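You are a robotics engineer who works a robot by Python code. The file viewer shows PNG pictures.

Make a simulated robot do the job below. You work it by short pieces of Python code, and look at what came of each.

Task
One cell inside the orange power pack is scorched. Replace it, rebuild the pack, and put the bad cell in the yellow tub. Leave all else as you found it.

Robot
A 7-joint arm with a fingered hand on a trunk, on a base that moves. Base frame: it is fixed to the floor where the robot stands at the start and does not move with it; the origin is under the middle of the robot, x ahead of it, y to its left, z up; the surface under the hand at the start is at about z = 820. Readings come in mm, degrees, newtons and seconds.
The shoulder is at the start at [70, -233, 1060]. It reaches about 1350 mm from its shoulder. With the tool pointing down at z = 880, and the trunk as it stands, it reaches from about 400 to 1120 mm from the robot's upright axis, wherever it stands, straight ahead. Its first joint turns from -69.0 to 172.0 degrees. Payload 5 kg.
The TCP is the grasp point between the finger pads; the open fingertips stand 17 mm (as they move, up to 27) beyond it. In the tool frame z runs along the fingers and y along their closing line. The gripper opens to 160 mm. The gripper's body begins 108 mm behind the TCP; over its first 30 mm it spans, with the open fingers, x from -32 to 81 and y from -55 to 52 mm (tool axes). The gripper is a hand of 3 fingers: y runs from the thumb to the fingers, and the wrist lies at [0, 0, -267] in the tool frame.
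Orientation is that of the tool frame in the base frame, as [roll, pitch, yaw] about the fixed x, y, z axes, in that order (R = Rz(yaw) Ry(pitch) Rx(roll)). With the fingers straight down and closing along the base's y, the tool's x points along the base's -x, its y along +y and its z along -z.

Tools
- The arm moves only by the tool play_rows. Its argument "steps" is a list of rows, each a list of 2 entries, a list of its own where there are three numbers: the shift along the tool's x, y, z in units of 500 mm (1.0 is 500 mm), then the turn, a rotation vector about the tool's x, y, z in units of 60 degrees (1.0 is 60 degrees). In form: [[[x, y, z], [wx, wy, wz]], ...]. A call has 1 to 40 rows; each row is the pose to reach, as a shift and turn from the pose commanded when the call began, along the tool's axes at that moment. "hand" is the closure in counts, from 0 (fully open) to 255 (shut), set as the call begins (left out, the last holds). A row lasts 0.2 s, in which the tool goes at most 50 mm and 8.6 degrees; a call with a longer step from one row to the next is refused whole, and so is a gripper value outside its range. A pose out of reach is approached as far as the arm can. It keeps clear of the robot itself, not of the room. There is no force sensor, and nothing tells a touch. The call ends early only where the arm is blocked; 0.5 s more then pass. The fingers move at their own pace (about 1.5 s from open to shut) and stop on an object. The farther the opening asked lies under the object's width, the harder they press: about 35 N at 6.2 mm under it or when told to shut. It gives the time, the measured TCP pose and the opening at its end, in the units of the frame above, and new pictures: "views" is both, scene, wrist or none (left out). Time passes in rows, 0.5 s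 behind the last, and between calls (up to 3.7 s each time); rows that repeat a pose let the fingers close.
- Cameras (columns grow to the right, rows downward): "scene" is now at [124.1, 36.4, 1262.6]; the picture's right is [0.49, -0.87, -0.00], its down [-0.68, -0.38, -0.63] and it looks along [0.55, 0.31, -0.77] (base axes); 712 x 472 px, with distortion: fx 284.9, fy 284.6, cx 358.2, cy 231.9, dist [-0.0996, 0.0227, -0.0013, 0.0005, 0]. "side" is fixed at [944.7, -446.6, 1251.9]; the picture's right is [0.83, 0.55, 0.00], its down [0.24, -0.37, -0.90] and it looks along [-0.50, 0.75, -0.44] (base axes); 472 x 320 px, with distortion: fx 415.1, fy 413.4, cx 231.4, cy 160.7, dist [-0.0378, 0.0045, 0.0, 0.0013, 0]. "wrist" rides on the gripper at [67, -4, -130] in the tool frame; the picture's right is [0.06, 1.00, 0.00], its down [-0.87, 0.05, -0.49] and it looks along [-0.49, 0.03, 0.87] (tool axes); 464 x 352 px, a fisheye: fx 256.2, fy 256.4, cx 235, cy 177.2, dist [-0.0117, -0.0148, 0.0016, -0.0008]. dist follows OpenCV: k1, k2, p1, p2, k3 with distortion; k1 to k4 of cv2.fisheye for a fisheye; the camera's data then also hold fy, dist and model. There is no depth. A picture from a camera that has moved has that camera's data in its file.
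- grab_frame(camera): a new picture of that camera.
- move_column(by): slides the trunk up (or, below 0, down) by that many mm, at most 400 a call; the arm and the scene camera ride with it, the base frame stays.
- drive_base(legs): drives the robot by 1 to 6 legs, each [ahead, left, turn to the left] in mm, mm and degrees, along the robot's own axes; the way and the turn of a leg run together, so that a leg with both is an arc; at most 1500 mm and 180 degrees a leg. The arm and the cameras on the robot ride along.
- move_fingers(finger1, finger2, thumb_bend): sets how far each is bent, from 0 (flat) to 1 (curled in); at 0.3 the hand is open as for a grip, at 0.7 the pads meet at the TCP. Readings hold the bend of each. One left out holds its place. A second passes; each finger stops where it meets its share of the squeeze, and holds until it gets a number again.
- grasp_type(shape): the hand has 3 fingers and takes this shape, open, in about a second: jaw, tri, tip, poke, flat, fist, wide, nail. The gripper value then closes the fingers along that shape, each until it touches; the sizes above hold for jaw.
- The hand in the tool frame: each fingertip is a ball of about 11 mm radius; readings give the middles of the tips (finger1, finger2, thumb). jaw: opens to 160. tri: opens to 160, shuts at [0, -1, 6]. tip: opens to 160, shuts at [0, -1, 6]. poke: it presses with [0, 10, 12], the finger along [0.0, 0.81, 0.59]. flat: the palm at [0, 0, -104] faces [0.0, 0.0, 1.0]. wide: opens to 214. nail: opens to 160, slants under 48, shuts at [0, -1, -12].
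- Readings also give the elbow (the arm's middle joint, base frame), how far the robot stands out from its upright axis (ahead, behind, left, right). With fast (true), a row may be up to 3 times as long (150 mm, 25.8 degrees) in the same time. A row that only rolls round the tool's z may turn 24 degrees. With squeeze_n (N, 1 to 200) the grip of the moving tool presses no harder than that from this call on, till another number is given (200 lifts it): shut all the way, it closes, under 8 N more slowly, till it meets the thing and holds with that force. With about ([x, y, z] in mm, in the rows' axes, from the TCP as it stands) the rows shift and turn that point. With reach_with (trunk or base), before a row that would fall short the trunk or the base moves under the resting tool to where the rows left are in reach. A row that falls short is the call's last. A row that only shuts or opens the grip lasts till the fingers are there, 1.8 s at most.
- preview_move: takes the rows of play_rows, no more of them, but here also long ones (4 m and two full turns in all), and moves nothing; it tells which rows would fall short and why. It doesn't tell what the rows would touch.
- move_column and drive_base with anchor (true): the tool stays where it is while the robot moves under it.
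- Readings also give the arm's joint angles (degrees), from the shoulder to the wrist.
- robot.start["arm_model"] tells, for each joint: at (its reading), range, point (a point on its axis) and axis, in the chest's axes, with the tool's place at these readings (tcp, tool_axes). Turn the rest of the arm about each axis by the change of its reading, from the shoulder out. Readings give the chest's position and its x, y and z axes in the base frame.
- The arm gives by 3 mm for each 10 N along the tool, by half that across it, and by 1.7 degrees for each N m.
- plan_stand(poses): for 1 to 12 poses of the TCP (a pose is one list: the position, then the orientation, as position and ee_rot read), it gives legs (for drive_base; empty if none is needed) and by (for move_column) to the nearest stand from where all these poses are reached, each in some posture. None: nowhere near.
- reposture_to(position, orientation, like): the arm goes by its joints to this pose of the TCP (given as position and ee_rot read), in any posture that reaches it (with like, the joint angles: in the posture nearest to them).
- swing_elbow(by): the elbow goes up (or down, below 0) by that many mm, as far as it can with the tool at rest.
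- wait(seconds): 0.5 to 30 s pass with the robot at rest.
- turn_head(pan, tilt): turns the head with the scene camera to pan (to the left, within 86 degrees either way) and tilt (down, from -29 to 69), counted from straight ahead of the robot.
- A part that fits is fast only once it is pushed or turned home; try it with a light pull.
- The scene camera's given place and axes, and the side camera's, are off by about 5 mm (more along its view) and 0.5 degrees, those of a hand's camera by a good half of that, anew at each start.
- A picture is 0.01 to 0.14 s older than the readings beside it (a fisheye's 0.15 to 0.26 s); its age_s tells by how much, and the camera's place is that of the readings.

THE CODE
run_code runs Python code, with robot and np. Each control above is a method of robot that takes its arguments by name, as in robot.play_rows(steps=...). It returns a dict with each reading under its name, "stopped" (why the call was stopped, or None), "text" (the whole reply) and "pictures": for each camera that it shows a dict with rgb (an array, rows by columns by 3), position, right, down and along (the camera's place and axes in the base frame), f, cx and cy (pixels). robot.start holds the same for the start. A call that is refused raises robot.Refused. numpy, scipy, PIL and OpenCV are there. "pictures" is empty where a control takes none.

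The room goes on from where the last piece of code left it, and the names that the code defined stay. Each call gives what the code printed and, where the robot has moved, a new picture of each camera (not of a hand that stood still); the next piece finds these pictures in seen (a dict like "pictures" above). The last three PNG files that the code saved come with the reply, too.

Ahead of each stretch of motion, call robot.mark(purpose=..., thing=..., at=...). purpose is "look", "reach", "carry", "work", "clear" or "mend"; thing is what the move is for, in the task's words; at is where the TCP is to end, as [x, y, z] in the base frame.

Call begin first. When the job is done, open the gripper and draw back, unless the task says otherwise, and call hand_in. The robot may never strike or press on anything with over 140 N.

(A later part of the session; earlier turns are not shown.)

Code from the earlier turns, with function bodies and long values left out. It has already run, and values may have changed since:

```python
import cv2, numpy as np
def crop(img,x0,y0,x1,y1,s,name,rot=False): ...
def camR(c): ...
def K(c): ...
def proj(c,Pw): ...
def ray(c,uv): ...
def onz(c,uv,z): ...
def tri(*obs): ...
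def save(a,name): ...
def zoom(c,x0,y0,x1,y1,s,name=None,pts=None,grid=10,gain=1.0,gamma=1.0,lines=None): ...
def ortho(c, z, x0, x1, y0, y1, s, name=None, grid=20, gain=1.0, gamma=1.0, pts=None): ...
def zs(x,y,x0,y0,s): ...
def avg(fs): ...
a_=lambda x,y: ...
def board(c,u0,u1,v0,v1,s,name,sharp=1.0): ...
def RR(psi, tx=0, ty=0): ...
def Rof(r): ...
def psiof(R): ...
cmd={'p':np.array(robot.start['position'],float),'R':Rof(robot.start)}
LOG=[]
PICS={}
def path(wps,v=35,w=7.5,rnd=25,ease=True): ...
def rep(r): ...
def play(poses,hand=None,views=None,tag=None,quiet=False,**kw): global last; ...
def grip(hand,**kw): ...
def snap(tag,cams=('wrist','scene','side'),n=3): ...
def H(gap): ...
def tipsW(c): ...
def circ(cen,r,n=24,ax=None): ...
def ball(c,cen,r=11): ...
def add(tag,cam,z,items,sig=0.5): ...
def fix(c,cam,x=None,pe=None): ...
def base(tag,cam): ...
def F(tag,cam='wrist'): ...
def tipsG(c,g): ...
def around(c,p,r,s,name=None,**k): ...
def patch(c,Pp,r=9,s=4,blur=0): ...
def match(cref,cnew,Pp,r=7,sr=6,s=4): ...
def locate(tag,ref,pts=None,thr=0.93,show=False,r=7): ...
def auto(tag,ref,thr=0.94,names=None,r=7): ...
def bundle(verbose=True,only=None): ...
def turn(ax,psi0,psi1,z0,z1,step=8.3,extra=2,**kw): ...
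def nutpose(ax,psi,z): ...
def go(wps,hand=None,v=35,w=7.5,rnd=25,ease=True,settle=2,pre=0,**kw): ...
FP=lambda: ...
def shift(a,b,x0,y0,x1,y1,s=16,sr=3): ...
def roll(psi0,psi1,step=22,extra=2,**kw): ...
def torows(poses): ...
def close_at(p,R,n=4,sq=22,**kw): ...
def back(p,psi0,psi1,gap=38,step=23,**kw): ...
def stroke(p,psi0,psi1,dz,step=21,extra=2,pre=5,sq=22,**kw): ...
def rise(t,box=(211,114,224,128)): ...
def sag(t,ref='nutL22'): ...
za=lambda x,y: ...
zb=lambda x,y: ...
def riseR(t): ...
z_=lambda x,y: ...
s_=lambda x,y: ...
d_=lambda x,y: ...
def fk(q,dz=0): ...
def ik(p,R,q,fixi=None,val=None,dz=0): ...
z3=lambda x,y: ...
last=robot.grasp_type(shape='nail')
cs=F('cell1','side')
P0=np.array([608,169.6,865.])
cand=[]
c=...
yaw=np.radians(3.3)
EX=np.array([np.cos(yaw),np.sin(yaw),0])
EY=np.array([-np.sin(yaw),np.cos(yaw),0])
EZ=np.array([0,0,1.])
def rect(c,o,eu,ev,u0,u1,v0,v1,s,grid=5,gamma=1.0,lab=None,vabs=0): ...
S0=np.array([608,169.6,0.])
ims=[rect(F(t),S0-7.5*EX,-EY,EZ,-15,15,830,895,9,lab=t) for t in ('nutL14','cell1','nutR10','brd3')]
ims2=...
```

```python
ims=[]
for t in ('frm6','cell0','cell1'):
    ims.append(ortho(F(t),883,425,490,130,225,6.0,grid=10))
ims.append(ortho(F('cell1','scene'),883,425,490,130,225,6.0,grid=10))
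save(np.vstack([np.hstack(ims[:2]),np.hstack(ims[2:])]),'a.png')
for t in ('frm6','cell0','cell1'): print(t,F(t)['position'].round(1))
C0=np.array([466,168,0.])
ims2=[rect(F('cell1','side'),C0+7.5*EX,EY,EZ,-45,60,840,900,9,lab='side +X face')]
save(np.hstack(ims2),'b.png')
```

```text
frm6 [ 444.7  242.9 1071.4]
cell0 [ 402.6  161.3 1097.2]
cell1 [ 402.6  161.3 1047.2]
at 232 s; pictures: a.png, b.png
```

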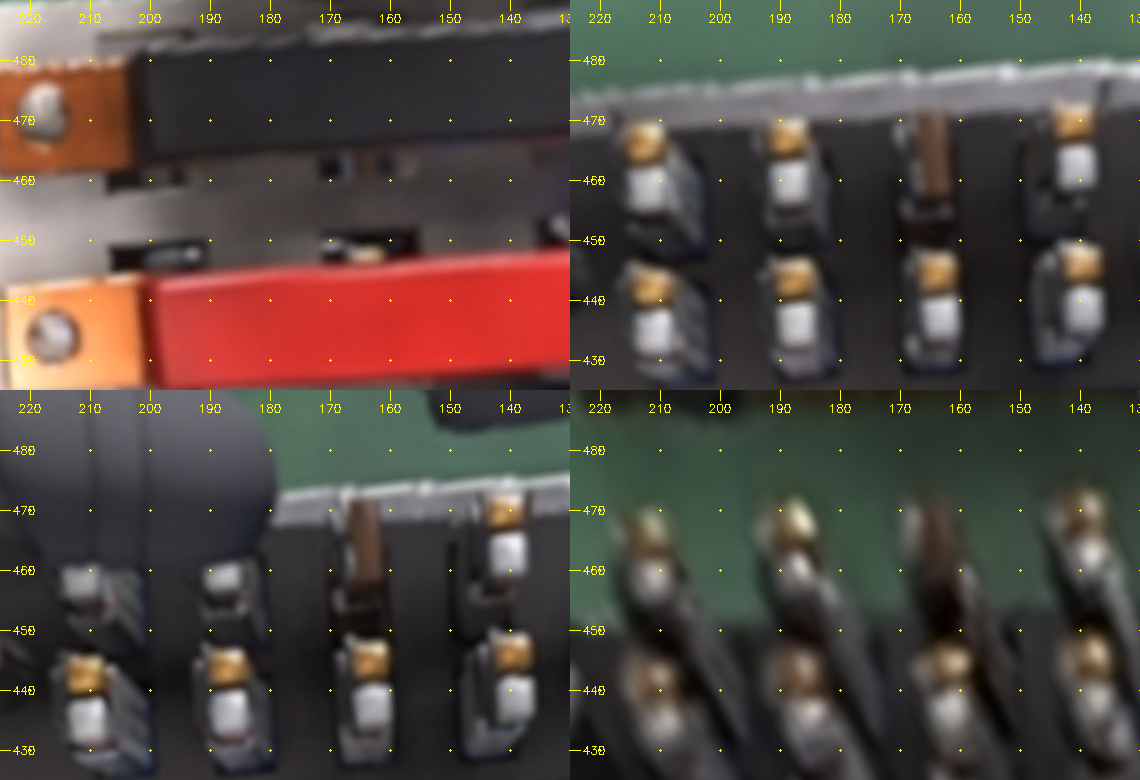

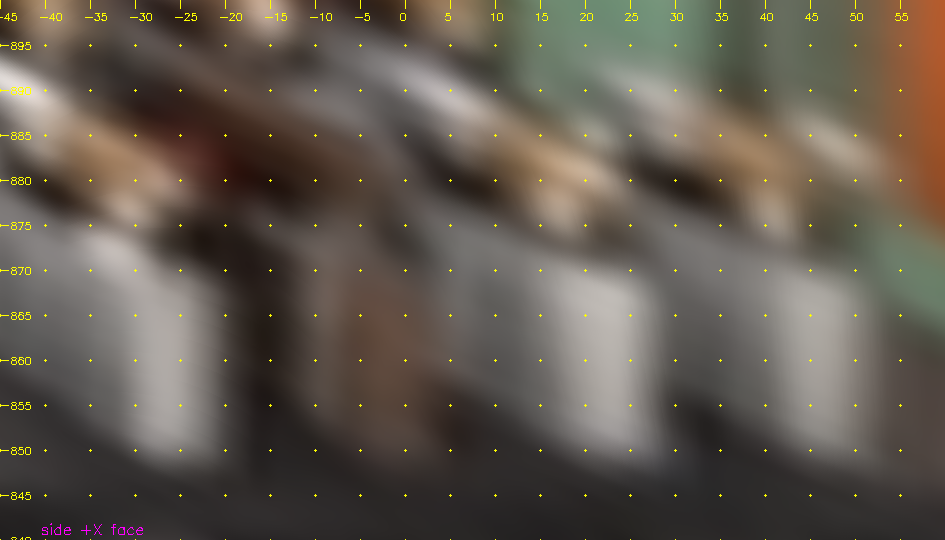

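```python
for i,(tag,p,R,r) in enumerate(LOG):
    tp=np.array(r['fingertips'])
    psi=(np.degrees(np.arctan2(R[1,0],R[0,0]))+90+360)%360
    print(i,tag,r.get('shape'),'t',r['t'],'cmd',p.round(1).tolist(),'psi',round(psi),'err',(np.array(r['position'])-p).round(1).tolist(),'gap',r['finger_gap'],'tips',tp[:,1:].round(1).tolist(),r['bend'])
print(robot.start['text'][:3000])
```

```text
230 err [-0.8, 1.5, -0.1] gap 15.1 tips [[14.4, -12.3], [14.1, -10.8], [-24.2, -12.9]] [0.72, 0.73, 0.54]
29 turnL5 nail t 70.3 cmd [449.7, 237.6, 925.5] psi 205 err [-0.2, 1.8, -0.5] gap 9.9 tips [[14.3, -10.9], [12.6, -10.4], [-19.8, -13.8]] [0.73, 0.73, 0.56]
30 backL2 nail t 74.8 cmd [449.7, 237.6, 923.0] psi 230 err [-0.9, 0.5, 1.1] gap 39.2 tips [[30.2, -12.5], [29.9, -12.4], [-31.0, -13.4]] [0.65, 0.65, 0.51]
31 turnL6 nail t 81.1 cmd [449.7, 237.6, 926.5] psi 205 err [0.0, 1.7, -0.5] gap 10.1 tips [[13.5, -11.9], [14.1, -11.5], [-20.0, -13.0]] [0.73, 0.73, 0.57]
32 backL nail t 85.5 cmd [449.7, 237.6, 923.9] psi 230 err [-0.8, 0.8, 1.0] gap 38.2 tips [[30.5, -11.3], [29.7, -11.4], [-30.7, -12.8]] [0.65, 0.65, 0.51]
33 turnL nail t 91.9 cmd [449.7, 237.6, 927.4] psi 205 err [-1.1, 1.8, 2.6] gap 10.4 tips [[13.6, -11.8], [14.4, -12.0], [-19.8, -14.2]] [0.73, 0.73, 0.57]
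34 liftL nail t 93.2 cmd [449.7, 237.6, 942.0] psi 205 err [-0.5, 1.5, 3.1] gap 10.4 tips [[13.6, -11.8], [14.4, -12.0], [-19.8, -14.2]] [0.73, 0.73, 0.57]
35 setL nail t 97.4 cmd [505.0, 335.0, 821.3] psi 205 err [-0.7, -0.2, 0.9] gap 10.5 tips [[13.6, -11.8], [14.4, -12.0], [-19.8, -14.2]] [0.73, 0.73, 0.57]
36 relL nail t 100.5 cmd [505.0, 335.0, 879.3] psi 205 err [-0.2, 1.3, 1.8] gap 38.5 tips [[28.4, -11.8], [29.6, -12.8], [-30.4, -13.2]] [0.65, 0.65, 0.51]
37 overR nail t 106.7 cmd [456.7, 117.5, 948.0] psi 230 err [-0.3, -0.1, 1.5] gap 38.5 tips [[28.4, -11.8], [29.6, -12.8], [-30.4, -13.2]] [0.65, 0.65, 0.51]
38 downR nail t 108.1 cmd [457.2, 118.8, 927.3] psi 230 err [0.2, 0.3, 1.1] gap 38.5 tips [[28.4, -11.8], [29.6, -12.8], [-30.4, -13.2]] [0.65, 0.65, 0.51]
39 gripR nail t 110.7 cmd [457.2, 118.8, 927.3] psi 230 err [-1.1, -0.3, 3.0] gap 10.3 tips [[15.5, -11.0], [14.5, -12.0], [-20.4, -12.8]] [0.72, 0.73, 0.56]
40 turnR1 nail t 115.8 cmd [456.7, 118.3, 928.2] psi 205 err [-1.3, 0.6, 2.4] gap 9.9 tips [[15.5, -11.0], [14.3, -11.2], [-19.6, -13.4]] [0.72, 0.73, 0.57]
41 backR nail t 121.1 cmd [456.7, 118.3, 928.2] psi 230 err [-1.3, 0.5, 0.8] gap 37.0 tips [[30.5, -11.8], [28.1, -11.4], [-30.8, -13.2]] [0.65, 0.65, 0.5]
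42 turnR nail t 127.6 cmd [456.7, 118.3, 929.0] psi 203 err [-0.3, 0.4, 2.4] gap 9.6 tips [[15.5, -11.3], [12.9, -11.0], [-19.7, -12.8]] [0.72, 0.73, 0.57]
43 backR nail t 133.0 cmd [456.7, 118.3, 928.0] psi 230 err [-1.8, 0.5, 1.1] gap 37.6 tips [[29.5, -11.1], [29.9, -12.2], [-31.1, -14.2]] [0.65, 0.65, 0.5]
44 turnR nail t 139.1 cmd [456.7, 118.3, 929.0] psi 203 err [-1.8, 0.5, 1.9] gap 9.1 tips [[14.8, -10.2], [14.2, -10.4], [-19.6, -13.2]] [0.72, 0.73, 0.57]
45 backR nail t 144.5 cmd [456.7, 118.3, 928.0] psi 230 err [0.1, 1.1, 1.5] gap 38.4 tips [[29.9, -10.5], [29.6, -12.4], [-31.5, -13.2]] [0.65, 0.65, 0.5]
46 turnR nail t 150.6 cmd [456.7, 118.3, 931.5] psi 203 err [-0.2, 0.1, 0.1] gap 8.4 tips [[14.9, -11.0], [10.6, -11.2], [-21.4, -13.1]] [0.72, 0.74, 0.56]
47 backR nail t 153.5 cmd [456.7, 118.3, 928.0] psi 40 err [-0.2, 0.0, 1.0] gap 39.1 tips [[30.3, -12.1], [29.8, -11.9], [-31.0, -13.3]] [0.65, 0.65, 0.5]
48 turnR nail t 158.0 cmd [456.7, 118.3, 931.5] psi 203 err [-0.8, 1.2, 1.0] gap 8.2 tips [[13.1, -11.2], [16.2, -10.4], [-19.0, -13.4]] [0.73, 0.72, 0.57]
49 tryR nail t 158.9 cmd [456.7, 118.3, 934.0] psi 203 err [-0.6, 0.0, -0.4] gap 8.2 tips [[13.1, -11.2], [16.2, -10.4], [-19.0, -13.4]] [0.73, 0.72, 0.57]
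50 liftR nail t 161.3 cmd [456.7, 118.3, 947.0] psi 203 err [0.7, 1.3, -0.6] gap 8.1 tips [[11.0, -11.8], [14.3, -11.4], [-19.9, -11.7]] [0.74, 0.72, 0.57]
51 setR nail t 164.6 cmd [537.0, 42.0, 825.0] psi 183 err [-0.5, 0.8, 2.2] gap 7.6 tips [[11.0, -11.8], [14.3, -11.4], [-19.9, -11.7]] [0.74, 0.72, 0.57]
52 relR nail t 167.8 cmd [537.0, 42.0, 880.0] psi 183 err [0.1, 0.8, 1.6] gap 36.7 tips [[29.7, -11.9], [30.4, -11.6], [-31.7, -13.8]] [0.65, 0.65, 0.5]
53 overH nail t 171.5 cmd [453.2, 178.0, 985.0] psi 3 err [-1.4, -0.5, 1.5] gap 36.7 tips [[29.7, -11.9], [30.4, -11.6], [-31.7, -13.8]] [0.65, 0.65, 0.5]
54 housdown jaw t 174.9 cmd [452.9, 178.6, 916.5] psi 3 err [0.6, 0.7, 1.2] gap 79.8 tips [[50.9, 6.2], [50.1, 5.6], [-51.9, 4.9]] [0.5, 0.5, 0.5]
55 housgrip jaw t 177.1 cmd [452.9, 178.6, 916.5] psi 3 err [0.6, 0.8, 0.8] gap 54.6 tips [[38.4, 5.8], [38.1, 5.5], [-37.6, 4.1]] [0.56, 0.56, 0.57]
56 housup jaw t 178.8 cmd [452.9, 178.6, 934.5] psi 3 err [-1.0, 0.4, 0.7] gap 54.6 tips [[38.4, 5.8], [38.1, 5.5], [-37.6, 4.1]] [0.56, 0.56, 0.57]
57 housup2 jaw t 181.1 cmd [452.9, 178.6, 1024.5] psi 3 err [-1.8, 1.0, -0.1] gap 54.5 tips [[38.4, 5.8], [38.1, 5.5], [-37.6, 4.1]] [0.56, 0.56, 0.57]
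58 housset jaw t 184.8 cmd [425.0, 400.0, 888.0] psi 3 err [0.9, 1.9, 2.9] gap 54.5 tips [[38.4, 5.8], [38.1, 5.5], [-37.6, 4.1]] [0.56, 0.56, 0.57]
59 relH jaw t 187.1 cmd [425.0, 400.0, 926.0] psi 3 err [-2.4, 1.6, 0.3] gap 75.3 tips [[48.4, 6.2], [47.8, 6.1], [-49.8, 3.7]] [0.51, 0.51, 0.51]
60 overB jaw t 190.7 cmd [453.6, 178.3, 935.0] psi 3 err [0.2, 2.8, 1.7] gap 70.1 tips [[45.3, 6.1], [46.0, 5.7], [-46.7, 4.4]] [0.53, 0.53, 0.52]
61 brddown jaw t 192.0 cmd [453.2, 178.3, 899.6] psi 3 err [0.1, 2.7, 1.5] gap 64.5 tips [[43.1, 5.6], [42.8, 7.1], [-43.6, 4.5]] [0.54, 0.54, 0.54]
62 brdgrip jaw t 194.2 cmd [453.2, 178.3, 899.6] psi 3 err [0.1, 2.6, 1.8] gap 43.4 tips [[32.0, 5.7], [32.2, 5.9], [-34.2, 4.5]] [0.59, 0.59, 0.59]
63 brdup jaw t 195.6 cmd [453.2, 178.3, 911.6] psi 3 err [-0.4, 1.5, 1.6] gap 43.6 tips [[32.0, 5.7], [32.2, 5.9], [-34.2, 4.5]] [0.59, 0.59, 0.59]
64 brdup2 jaw t 197.1 cmd [453.2, 178.3, 945.6] psi 3 err [0.1, 0.8, 0.6] gap 43.6 tips [[32.0, 5.7], [32.2, 5.9], [-34.2, 4.5]] [0.59, 0.59, 0.59]
65 brdset jaw t 201.2 cmd [629.5, -27.5, 840.0] psi 3 err [-0.3, 0.0, 2.6] gap 43.6 tips [[32.0, 5.7], [32.2, 5.9], [-34.2, 4.5]] [0.59, 0.59, 0.59]
66 relB jaw t 203.0 cmd [629.5, -27.5, 880.0] psi 3 err [0.5, -0.2, 0.4] gap 61.8 tips [[40.5, 6.4], [41.3, 6.8], [-43.2, 5.0]] [0.55, 0.55, 0.55]
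67 overF jaw t 207.4 cmd [453.8, 178.3, 925.0] psi 183 err [-1.3, 0.6, 1.8] gap 69.8 tips [[44.9, 6.8], [44.4, 5.5], [-46.7, 5.2]] [0.53, 0.53, 0.52]
68 frmdown jaw t 209.1 cmd [454.1, 177.6, 878.3] psi 184 err [-0.6, 1.6, 0.7] gap 65.4 tips [[43.8, 7.0], [43.2, 6.0], [-45.0, 4.7]] [0.53, 0.54, 0.54]
69 frmgrip jaw t 210.9 cmd [454.1, 177.6, 878.3] psi 184 err [-0.6, 1.6, 0.7] gap 46.0 tips [[32.7, 5.7], [31.9, 6.8], [-34.9, 4.0]] [0.59, 0.59, 0.58]
70 frmup jaw t 212.0 cmd [454.1, 177.6, 885.3] psi 184 err [-0.5, 2.4, 0.8] gap 45.7 tips [[31.6, 6.7], [31.9, 6.8], [-34.9, 4.0]] [0.59, 0.59, 0.58]
71 frmup2 jaw t 213.9 cmd [454.1, 177.6, 908.3] psi 184 err [0.5, 0.4, 0.5] gap 45.7 tips [[31.6, 6.7], [31.9, 6.8], [-34.9, 4.0]] [0.59, 0.59, 0.58]
72 frmup3 jaw t 215.5 cmd [454.1, 177.6, 946.3] psi 184 err [0.1, 1.2, 2.6] gap 45.7 tips [[31.6, 6.7], [31.9, 6.8], [-34.9, 4.0]] [0.59, 0.59, 0.58]
73 frmset jaw t 220.3 cmd [712.0, -20.5, 841.3] psi 176 err [-0.7, 1.5, 3.0] gap 45.7 tips [[31.6, 6.7], [31.9, 6.8], [-34.9, 4.0]] [0.59, 0.59, 0.58]
74 relF jaw t 222.4 cmd [712.0, -20.5, 883.3] psi 176 err [-0.8, 1.2, 2.8] gap 58.4 tips [[39.9, 6.6], [40.1, 7.7], [-40.4, 4.2]] [0.55, 0.55, 0.55]
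75 overC jaw t 227.2 cmd [468.0, 168.0, 972.0] psi 274 err [-1.4, 0.8, 2.1] gap 58.4 tips [[39.9, 6.6], [40.1, 7.7], [-40.4, 4.2]] [0.55, 0.55, 0.55]
76 overC2 nail t 231.6 cmd [468.0, 168.0, 922.0] psi 274 err [-1.6, 0.2, 1.7] gap 15.9 tips [[18.5, -11.9], [18.0, -12.1], [-19.9, -13.5]] [0.72, 0.71, 0.57]
t: 0.0
position: [687.7, 93.9, 1070.0]
ee_rot: [179.9, -0.1, -179.9]
finger_gap: 159.8
shape: jaw
bend: [0.3, 0.3, 0.3]
fingertips: [[15.2, 89.7, 7.4], [-14.5, 90.7, 7.6], [0.1, -91.5, 5.1]]
joint angles: [131.4, 10.6, -102.6, 93.4, -83.7, 40.1, 80.5]
elbow: [496.2, -302.7, 1421.0]
trunk travel left (down, up): [-450.0, 490.0]
robot x, y, heading: [1.5, -3.2, 0.1]
stands out: [747.0, 280.0, 280.0, 381.0]
chest position: [4.5, -1.3, 1059.9]
chest axes: [[1.0, 0.0, -0.0043], [0.0, 1.0, 0.0018], [0.0043, -0.0018, 1.0]]
head pan, tilt: [29.4, 50.6]
at 232 s; pictures: none, as the robot has not moved
```

```python
for i,(tag,p,R,r) in list(enumerate(LOG))[:30]:
    tp=np.array(r['fingertips'])
    print(i,tag,r.get('shape'),p.round(1).tolist(),'ez',round(r['position'][2]-p[2],1),'gap',r['finger_gap'],tp[:,1:].round(1).tolist(),r['bend'])
```

```text
0 overplug tip [449.0, 169.0, 1005.0] ez 1.0 gap 40.8 [[31.5, 5.8], [31.0, 6.3], [-32.0, 5.2]] [0.6, 0.6, 0.6]
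1 plug2 tip [451.8, 158.3, 960.0] ez 2.6 gap 27.6 [[23.8, 5.7], [23.2, 6.1], [-25.7, 3.5]] [0.63, 0.63, 0.63]
2 plugdown tip [453.3, 157.4, 938.5] ez 1.2 gap 27.9 [[23.8, 5.7], [23.2, 6.1], [-25.5, 4.9]] [0.63, 0.63, 0.63]
3 pluggrip tip [453.3, 157.4, 938.5] ez 2.5 gap 7.4 [[15.0, 6.5], [13.5, 7.3], [-16.9, 4.3]] [0.68, 0.68, 0.68]
4 plugup tip [453.3, 157.4, 965.0] ez 1.1 gap 7.9 [[14.7, 6.8], [13.5, 6.2], [-16.2, 4.9]] [0.68, 0.69, 0.67]
5 plugcarry tip [530.0, -15.0, 848.0] ez 0.6 gap 7.8 [[13.7, 5.0], [13.5, 6.2], [-16.2, 4.9]] [0.69, 0.69, 0.67]
6 plugset tip [530.0, -15.0, 835.0] ez 4.0 gap 8.2 [[13.7, 5.0], [12.5, 6.7], [-16.2, 4.9]] [0.69, 0.69, 0.67]
7 plugrel tip [530.0, -15.0, 870.0] ez 1.8 gap 38.7 [[29.9, 6.4], [29.9, 6.3], [-30.3, 4.8]] [0.6, 0.6, 0.6]
8 nutL1 tip [449.0, 239.0, 960.0] ez 0.7 gap 48.5 [[36.0, 6.2], [34.6, 5.1], [-36.0, 4.9]] [0.58, 0.58, 0.58]
9 nutL2 tip [449.4, 237.4, 937.8] ez 1.5 gap 48.5 [[36.0, 6.2], [34.6, 5.1], [-36.0, 4.9]] [0.58, 0.58, 0.58]
10 nutLgrip tip [449.4, 237.4, 937.8] ez 0.7 gap 28.2 [[21.1, 6.0], [29.5, 7.5], [-25.1, 3.4]] [0.65, 0.6, 0.63]
11 nutLgrip2 tip [449.4, 237.4, 939.5] ez 0.5 gap 16.8 [[15.3, 5.6], [16.9, 2.9], [-18.2, 4.1]] [0.68, 0.68, 0.66]
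12 turnL1 tip [451.4, 236.5, 940.5] ez 0.4 gap 17.0 [[15.3, 5.6], [16.9, 2.9], [-17.6, 3.6]] [0.68, 0.68, 0.66]
13 pullL1 tip [451.4, 236.5, 944.5] ez 3.5 gap 12.4 [[11.2, 5.3], [15.9, 3.4], [-9.1, 1.3]] [0.7, 0.69, 0.69]
14 regripL tip [451.4, 236.5, 938.0] ez 2.5 gap 38.6 [[30.1, 5.7], [29.1, 5.9], [-31.4, 5.0]] [0.6, 0.61, 0.6]
15 gripL2 tip [451.4, 236.5, 939.4] ez 1.6 gap 14.0 [[16.8, 6.2], [15.8, 5.9], [-19.3, 4.8]] [0.67, 0.67, 0.66]
16 turnL2 tip [447.4, 238.3, 939.8] ez 1.3 gap 14.0 [[16.2, 6.2], [16.4, 5.8], [-18.0, 3.5]] [0.67, 0.67, 0.67]
17 pullL2 tip [447.4, 238.3, 944.0] ez -0.3 gap 13.9 [[16.2, 6.2], [16.9, 5.5], [-18.0, 3.5]] [0.67, 0.67, 0.67]
18 pullL3 tip [447.4, 238.3, 948.0] ez 1.8 gap 9.2 [[12.6, 4.9], [12.2, 5.2], [-10.0, 2.5]] [0.7, 0.7, 0.69]
19 upL tip [449.4, 237.4, 978.0] ez 1.6 gap 59.4 [[40.1, 6.1], [40.5, 7.5], [-42.1, 5.8]] [0.55, 0.55, 0.55]
20 nailL nail [450.8, 237.9, 958.0] ez 1.2 gap 42.1 [[28.1, -11.8], [26.7, -12.3], [-33.6, -10.5]] [0.66, 0.67, 0.5]
21 nailL2 nail [450.3, 238.0, 921.5] ez 0.4 gap 36.1 [[28.1, -11.8], [27.8, -12.2], [-29.8, -12.1]] [0.66, 0.66, 0.51]
22 nailLgrip nail [450.3, 238.0, 921.5] ez 0.4 gap 11.0 [[13.9, -11.6], [14.9, -11.8], [-20.1, -14.3]] [0.73, 0.73, 0.57]
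23 pullL4 nail [450.3, 238.0, 927.5] ez -1.6 gap 9.5 [[15.0, -11.1], [13.4, -12.1], [-19.7, -14.1]] [0.73, 0.73, 0.57]
24 turnL3 nail [450.3, 238.0, 925.0] ez -0.6 gap 9.2 [[14.1, -10.8], [13.4, -12.1], [-18.9, -13.4]] [0.73, 0.73, 0.57]
25 turnL4 nail [450.3, 238.0, 925.0] ez -1.0 gap 9.2 [[14.1, -10.8], [13.6, -11.4], [-18.9, -13.4]] [0.73, 0.73, 0.57]
26 openL nail [450.3, 238.0, 923.5] ez 0.8 gap 45.5 [[29.7, -12.3], [30.2, -11.7], [-34.4, -14.2]] [0.65, 0.65, 0.45]
27 backL nail [450.3, 238.0, 923.5] ez 2.2 gap 38.8 [[29.7, -12.3], [30.2, -11.7], [-30.1, -12.3]] [0.65, 0.65, 0.51]
28 gripL3 nail [449.7, 237.6, 922.5] ez -0.1 gap 15.1 [[14.4, -12.3], [14.1, -10.8], [-24.2, -12.9]] [0.72, 0.73, 0.54]
29 turnL5 nail [449.7, 237.6, 925.5] ez -0.5 gap 9.9 [[14.3, -10.9], [12.6, -10.4], [-19.8, -13.8]] [0.73, 0.73, 0.56]
at 232 s; pictures: none, as the robot has not moved
```

```python
def handlines(c,p,R,tips,a=5.5,b=12.5,w=10.3):
    L=[]
    for t,sg in zip(tips,(-1,-1,1)):
        t=np.array(t,float)
        L.append(ball(c,p+R@t))
        L.append([p+R@(t+[-w,sg*a,b]),p+R@(t+[w,sg*a,b])])
    return L
c=F('cell1'); tips=np.array(last['fingertips'])
zoom(c,150,120,320,240,6,'a.png',lines=handlines(c,cmd['p'],cmd['R'],tips),gamma=0.7)
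cs=F('cell1','side')
around(cs,[468,168,930],32,14,'b.png',lines=handlines(cs,cmd['p'],cmd['R'],tips),gamma=0.8)
cc=F('cell1','scene')
around(cc,[468,168,920],45,10,'c.png',lines=handlines(cc,cmd['p'],cmd['R'],tips),gamma=0.7)
```

```text
at 232 s; pictures: a.png, b.png, c.png
```

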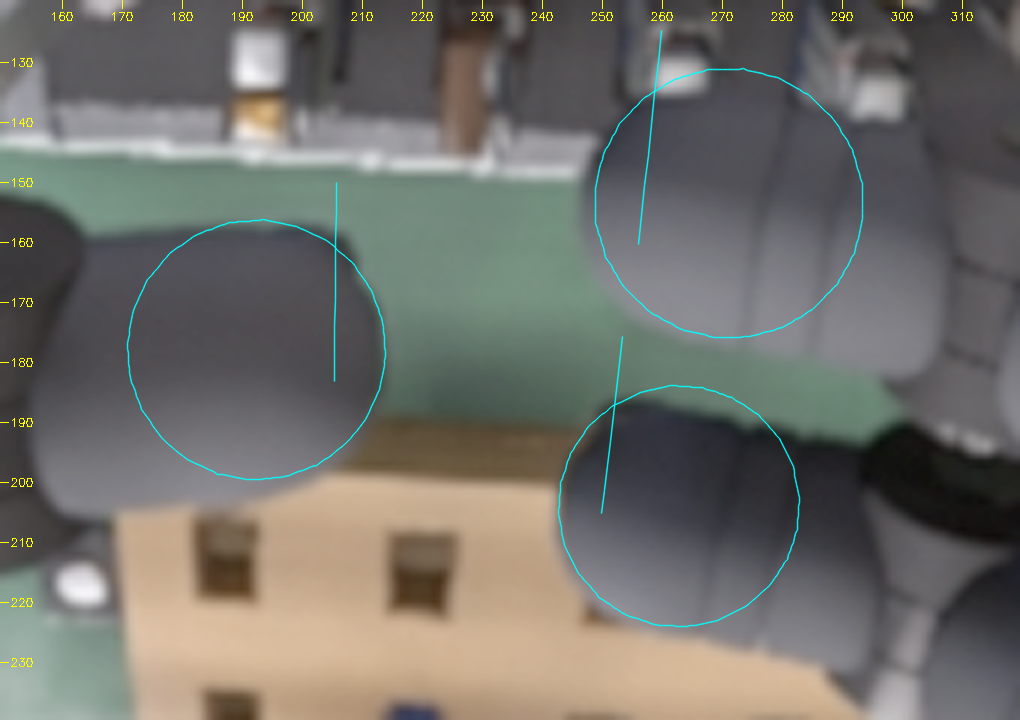

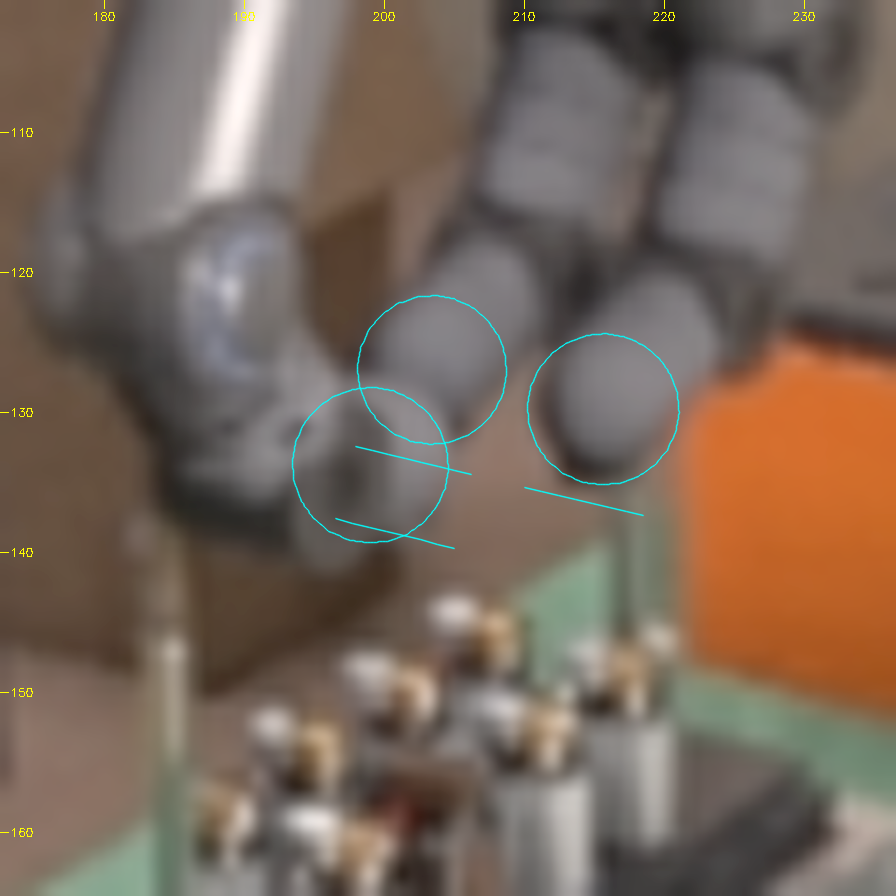

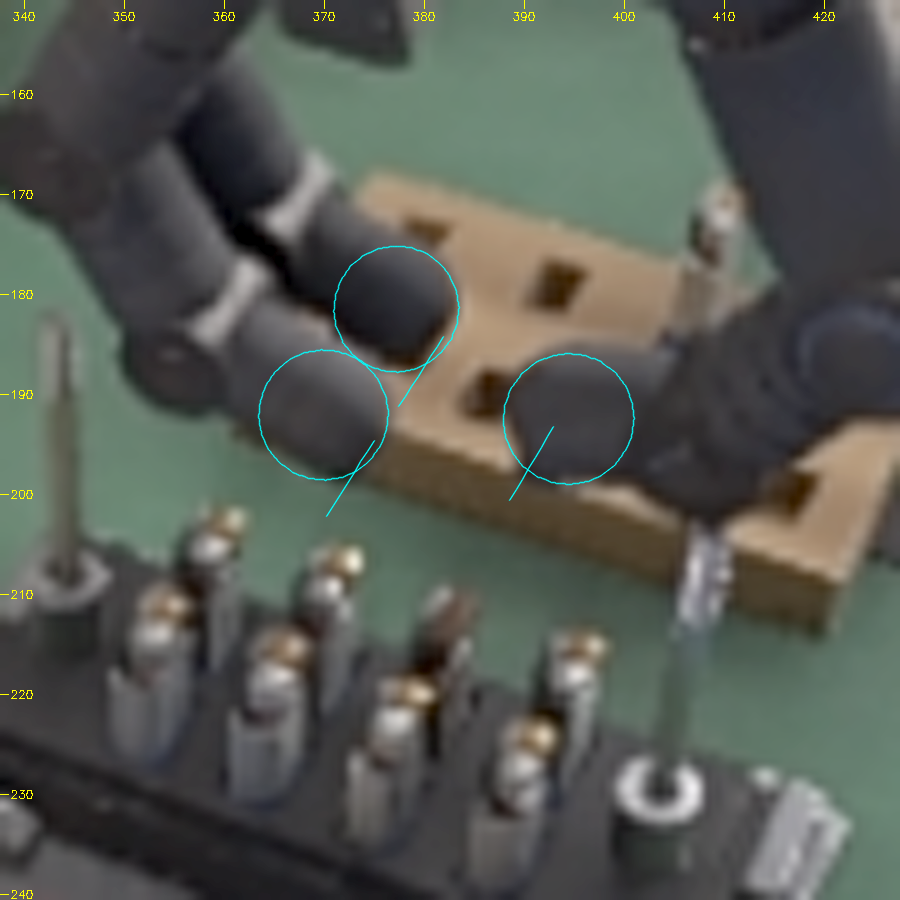

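```python
p=cmd['p'].copy()
o=np.array([p[0],p[1],0.])
a1=rect(F('cell1','scene'),o,-EY,EZ,-10,100,900,990,5.5,grid=10,gamma=.7,lab='scene thumb plane')
a2=rect(F('cell1','scene'),o-13*EX,-EY,EZ,-10,100,900,990,5.5,grid=10,gamma=.7,lab='scene thumb -13')
a3=rect(F('cell1','side'),o+13*EX,-EY,EZ,-10,100,900,990,5.5,grid=10,gamma=.8,lab='side thumb +13')
a4=rect(F('cell1','scene'),o-15*EX,-EY,EZ,-100,10,900,990,5.5,grid=10,gamma=.7,lab='scene f1 plane')
save(np.vstack([np.hstack([a1,a2]),np.hstack([a3,a4])]),'a.png')
zoom(F('cell1'),20,110,250,260,4.5,'b.png',gamma=0.6)
zoom(F('cell1'),230,100,460,250,4.5,'c.png',gamma=0.6)
```

```text
at 232 s; pictures: a.png, b.png, c.png
```

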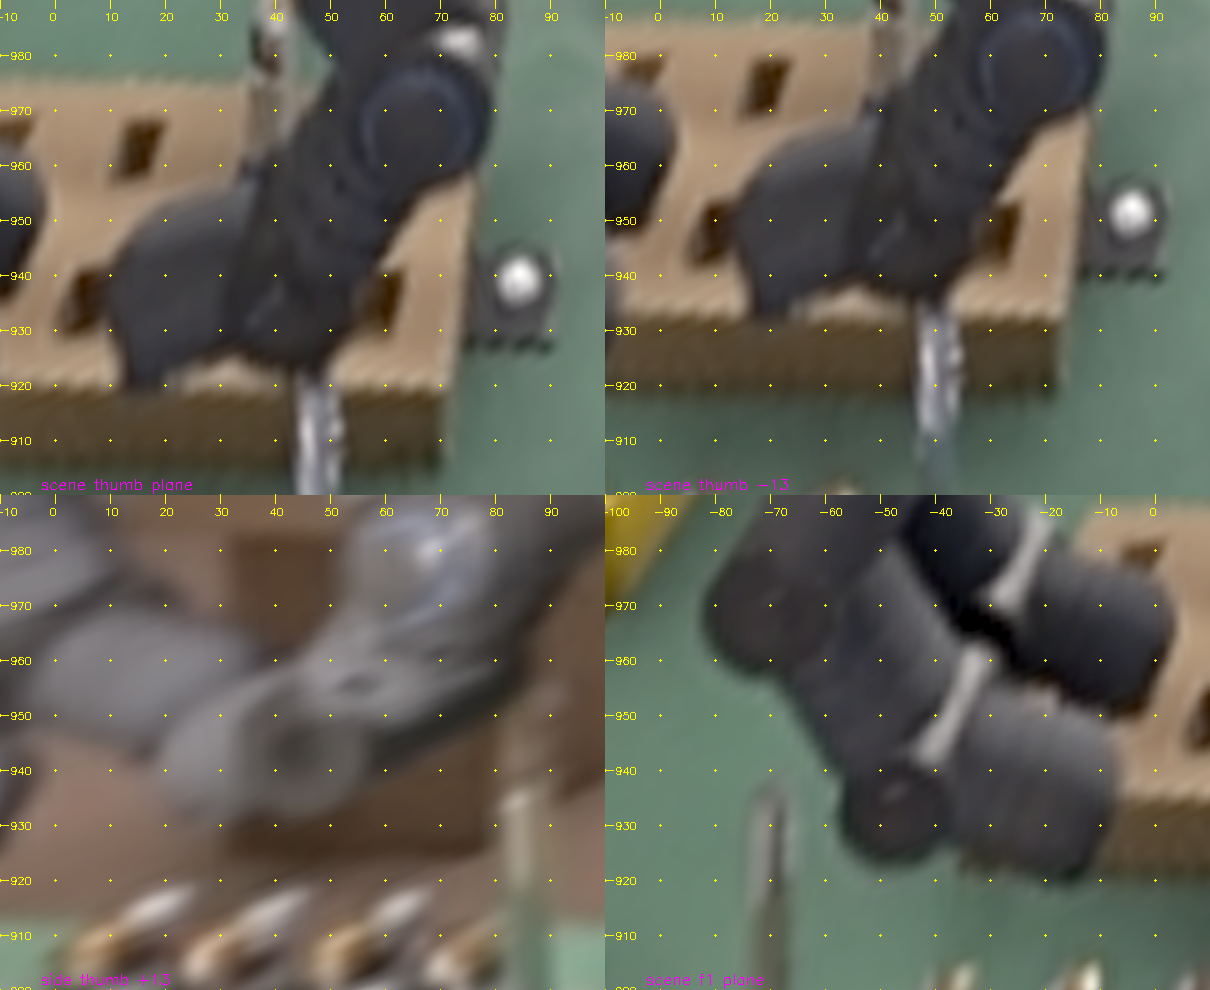

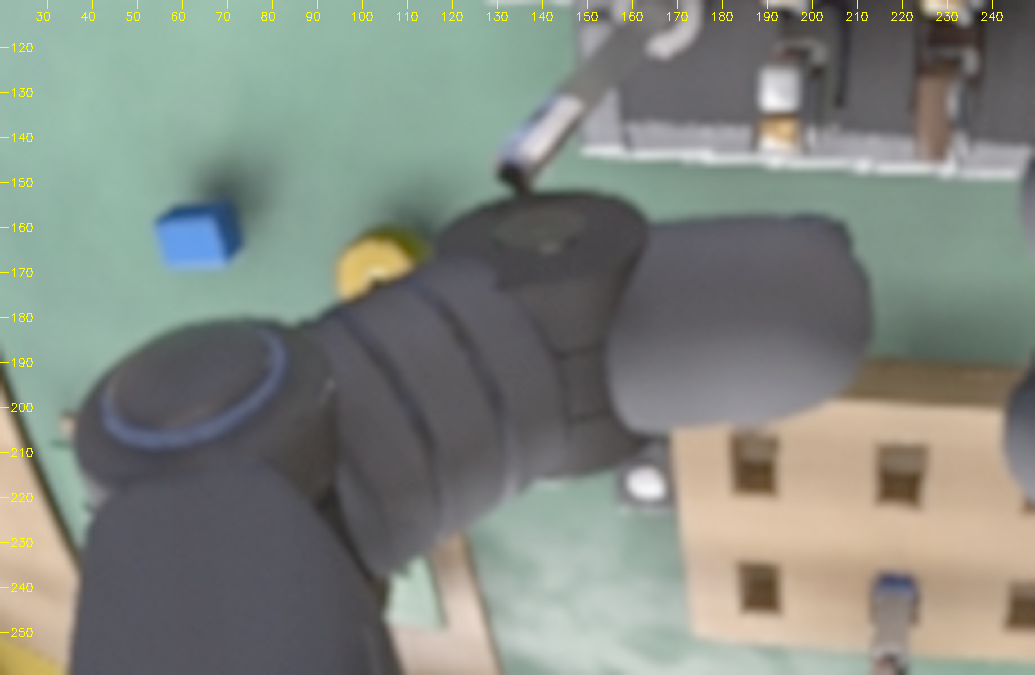

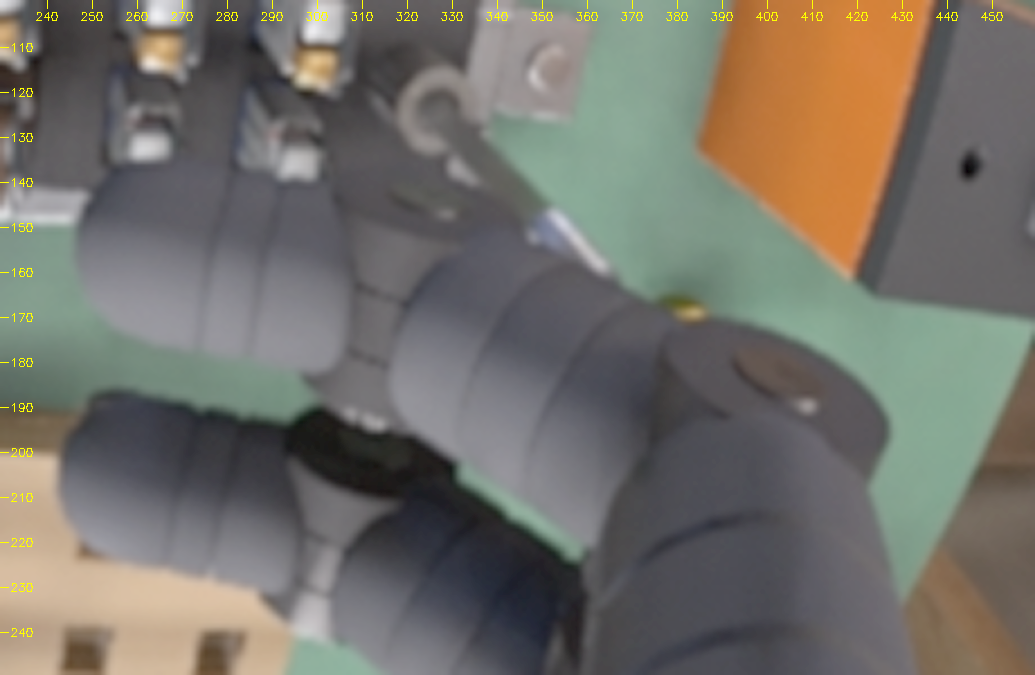

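```python
RC=RR(-86.7)
CC=np.array([464.5,166.1,882.5])
TC=CC+8.5*EX+0.8*EY
print(TC)
robot.mark(purpose="reach",thing="scorched cell",at=[float(TC[0]),float(TC[1]),879.0])
go([((TC[0],TC[1],922),RC,6),((TC[0],TC[1],889),RC,12)],hand=H(8),rnd=2,settle=4,tag='celldown1')
w_,s_,d_=snap('cell2')
c=F('cell2'); tips=np.array(last['fingertips'])
zoom(c,130,90,330,240,5,'a.png',lines=handlines(c,cmd['p'],cmd['R'],tips),gamma=0.7)
around(F('cell2','scene'),[468,168,890],45,10,'b.png',gamma=0.7)
around(F('cell2','side'),[468,168,890],35,12,'c.png',gamma=0.8)
```

```text
[472.93985422 167.38796768 882.5       ]
t 233.3 pos [471.6, 168.4, 890.7] psi -86.9 err [-1.3  1.   1.7] [ 0.   0.  -0.2] gap 7.5 tips [[14.8, 13.6, -11.3], [-14.9, 15.2, -12.0], [0.0, -15.8, -13.1]] J [125.1, 4.8, -97.9, 122.1, -66.3, 26.6, 117.5]
at 233 s; pictures: scene, wrist, side, a.png, b.png, c.png
```

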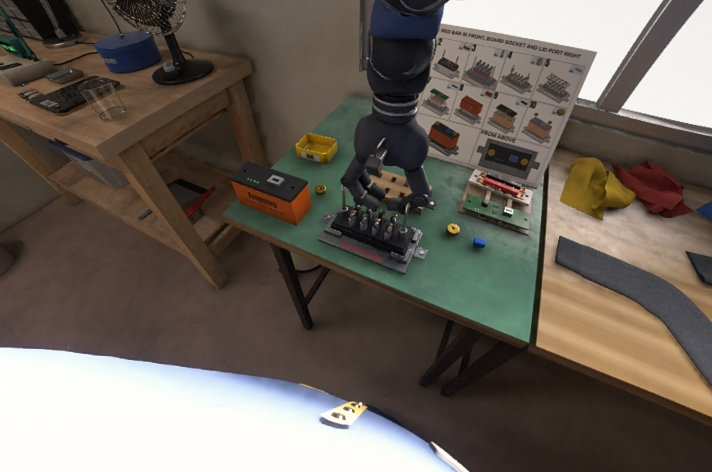

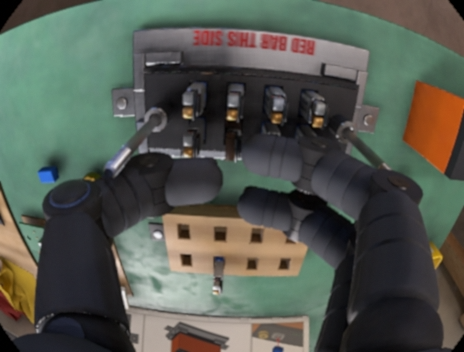

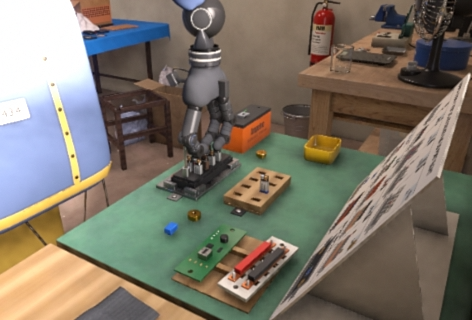

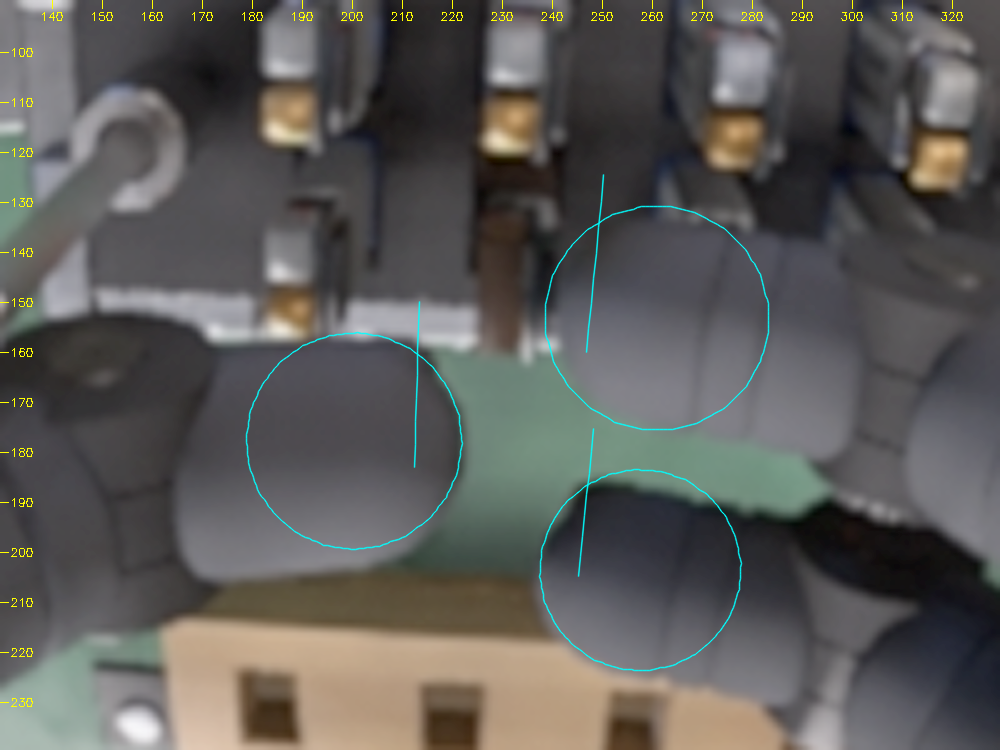

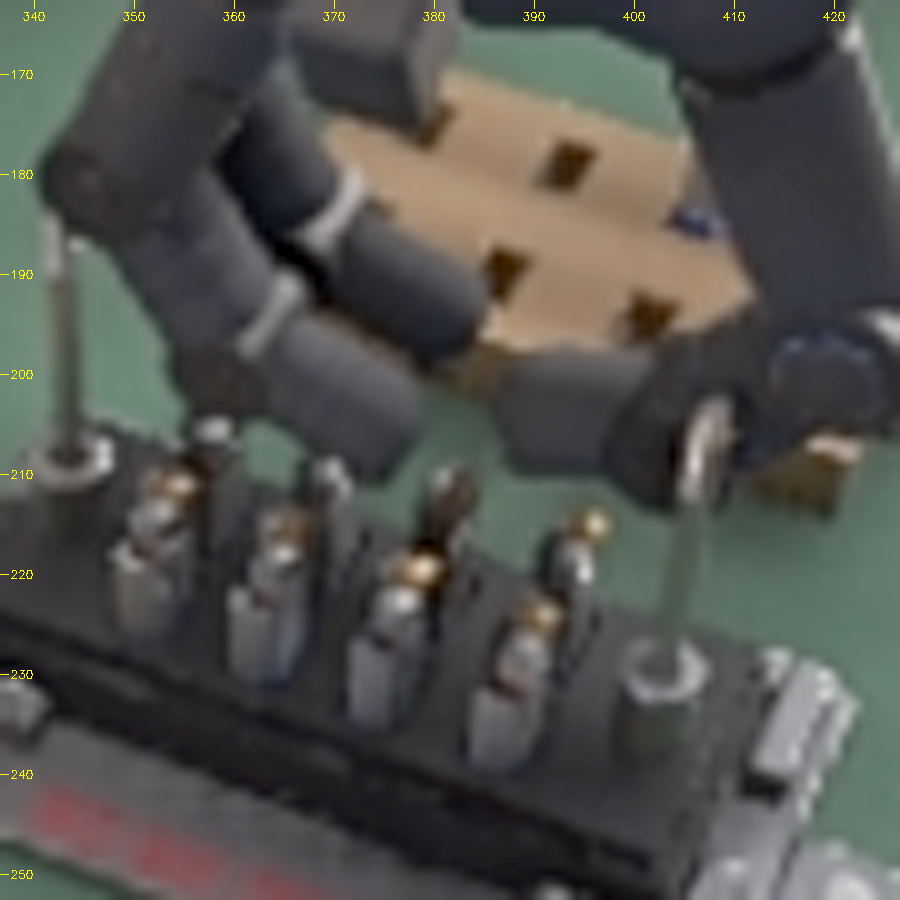

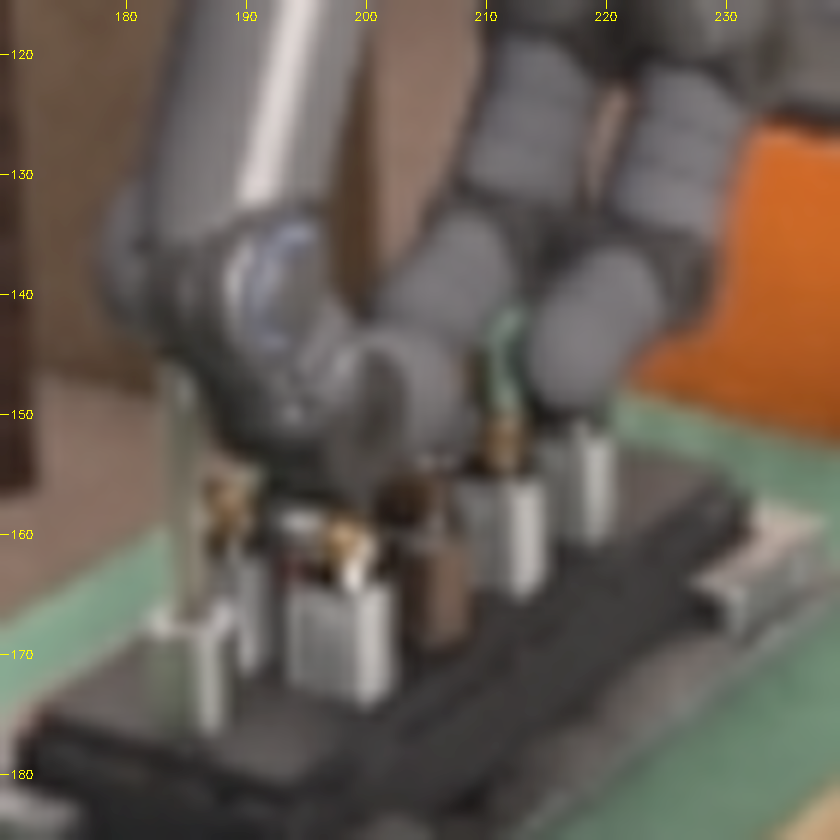

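```python
zoom(F('cell2'),300,100,460,240,6,'a.png',gamma=0.6,pts=[[449.8,238.1,934.5]])
zoom(F('cell2','scene'),325,150,385,220,13,'b.png',gamma=0.6,pts=[[449.8,238.1,934.5]])
zoom(F('cell1','scene'),325,140,385,210,13,'c.png',gamma=0.6,pts=[[449.8,238.1,934.5]])
```

```text
at 233 s; pictures: a.png, b.png, c.png
```

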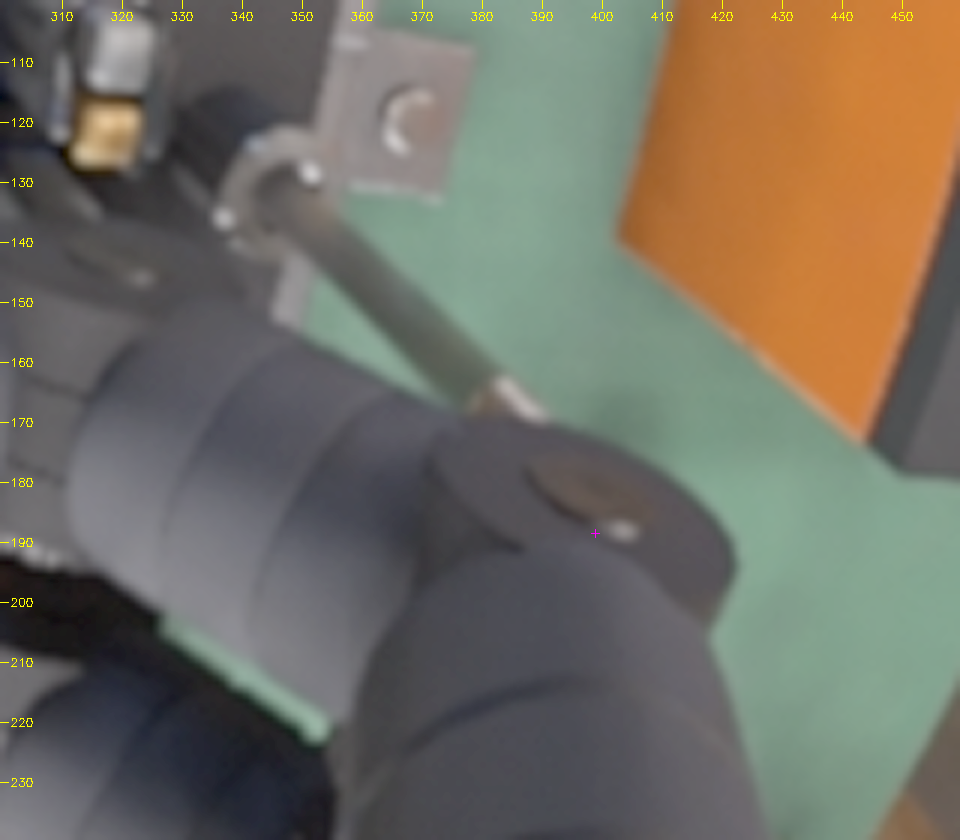

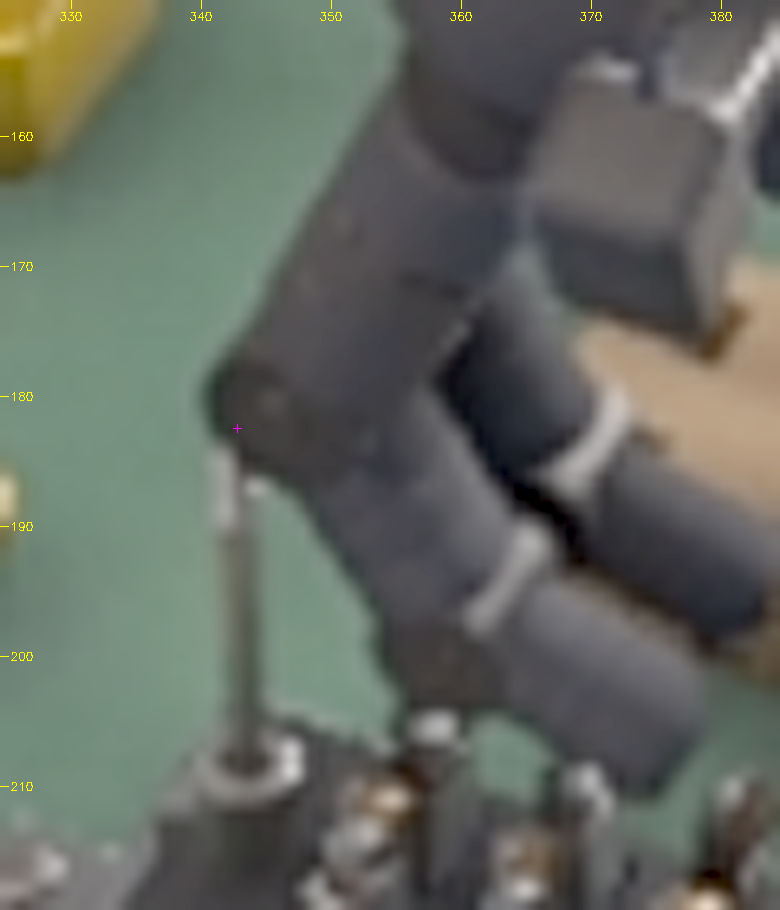

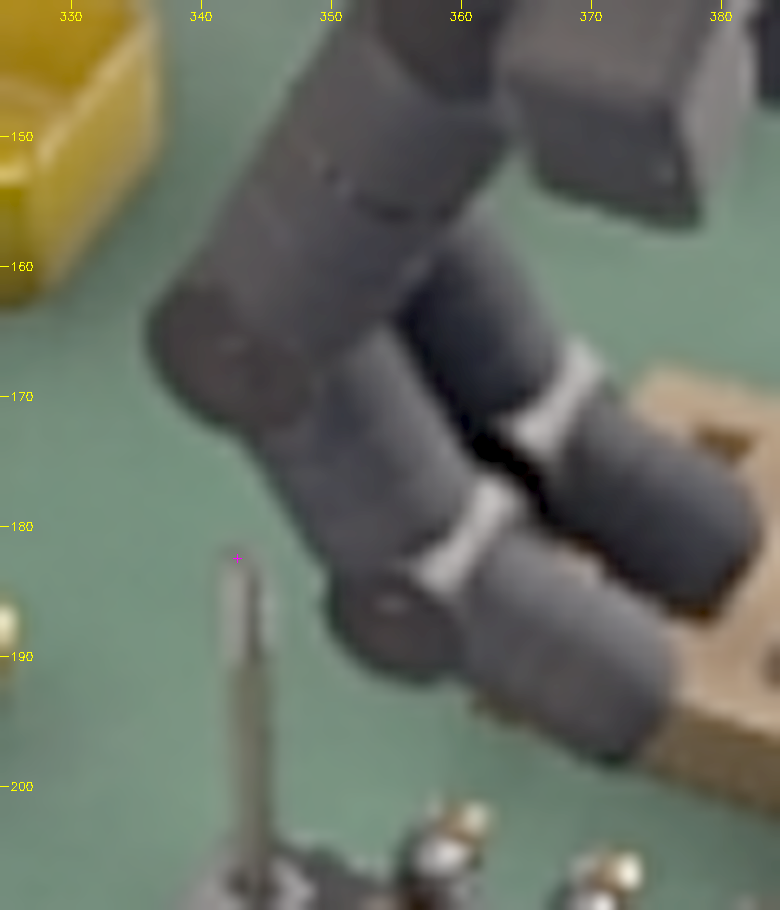

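```python
def intool(P,tag):
    b=PICS[tag]['wrist']; return (b['cR'].T@(np.array(P)-b['cp'])).round(1)
for tag,uw,us,nm in [('cell2',(398,182.5),(346.3,181),'f1 mid'),('cell1',(402.5,182.5),(342,167),'f1 mid'),('cell1',(320,143.5),(354.7,187),'f1 dist'),('cell2',(318,143),(358.5,200),'f1 dist'),('cell1',(139.5,160.5),(406,196),'th dist'),('cell1',(62,196.5),(421.5,186),'th mid')]:
    P,e=tri((F(tag),np.array(uw)),(F(tag,'scene'),np.array(us))); print(tag,nm,P,e,intool(P,tag))
print('stud L in tool',intool([449.8,238.1,934.5],'cell2'),'stud R',intool([457,118.6,934.5],'cell2'))
A=PICS['cell1']['scene'];B=PICS['cell2']['scene']
for nm,b in [('studL',(336,190,350,212)),('studR',(396,214,412,238)),('tray front',(335,225,400,245)),('jig text',(338,240,385,262)),('housing',(235,165,305,215)),('board',(465,205,525,232))]:
    print(nm,shift(A,B,*b,3))
```

```text
cell2 f1 mid [441.1 224.7 948.4] [[2.2, 2.7], [0.3, 0.7]] [ 28.5  59.  -59.4]
cell1 f1 mid [436.  228.4 980.1] [[1.9, 1.9], [0.3, 0.6]] [ 28.3  62.2 -58.1]
cell1 f1 dist [438.3 205.7 946. ] [[3.6, 0.2], [0.9, 0.4]] [ 27.3  39.4 -24. ]
cell2 f1 dist [443.1 202.5 913.9] [[0.9, 0.1], [0.2, 0.1]] [ 27.8  36.8 -24.9]
cell1 th dist [456.9 124.1 947.8] [[-1.3, 1.7], [-0.5, 0.4]] [ 13.8 -43.1 -25.8]
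cell1 th mid [457.  102.1 980.1] [[0.4, -1.1], [0.2, -0.3]] [ 15.  -65.1 -58.1]
stud L in tool [ 19.   71.9 -45.5] stud R [ 18.7 -47.8 -45.5]
studL (-0.67, 0.0)
studR (-0.67, 0.0)
tray front (-0.67, 0.0)
jig text (0.0, 0.0)
housing (0.0, 0.0)
board (0.0, 0.0)
at 233 s; pictures: none, as the robot has not moved
```

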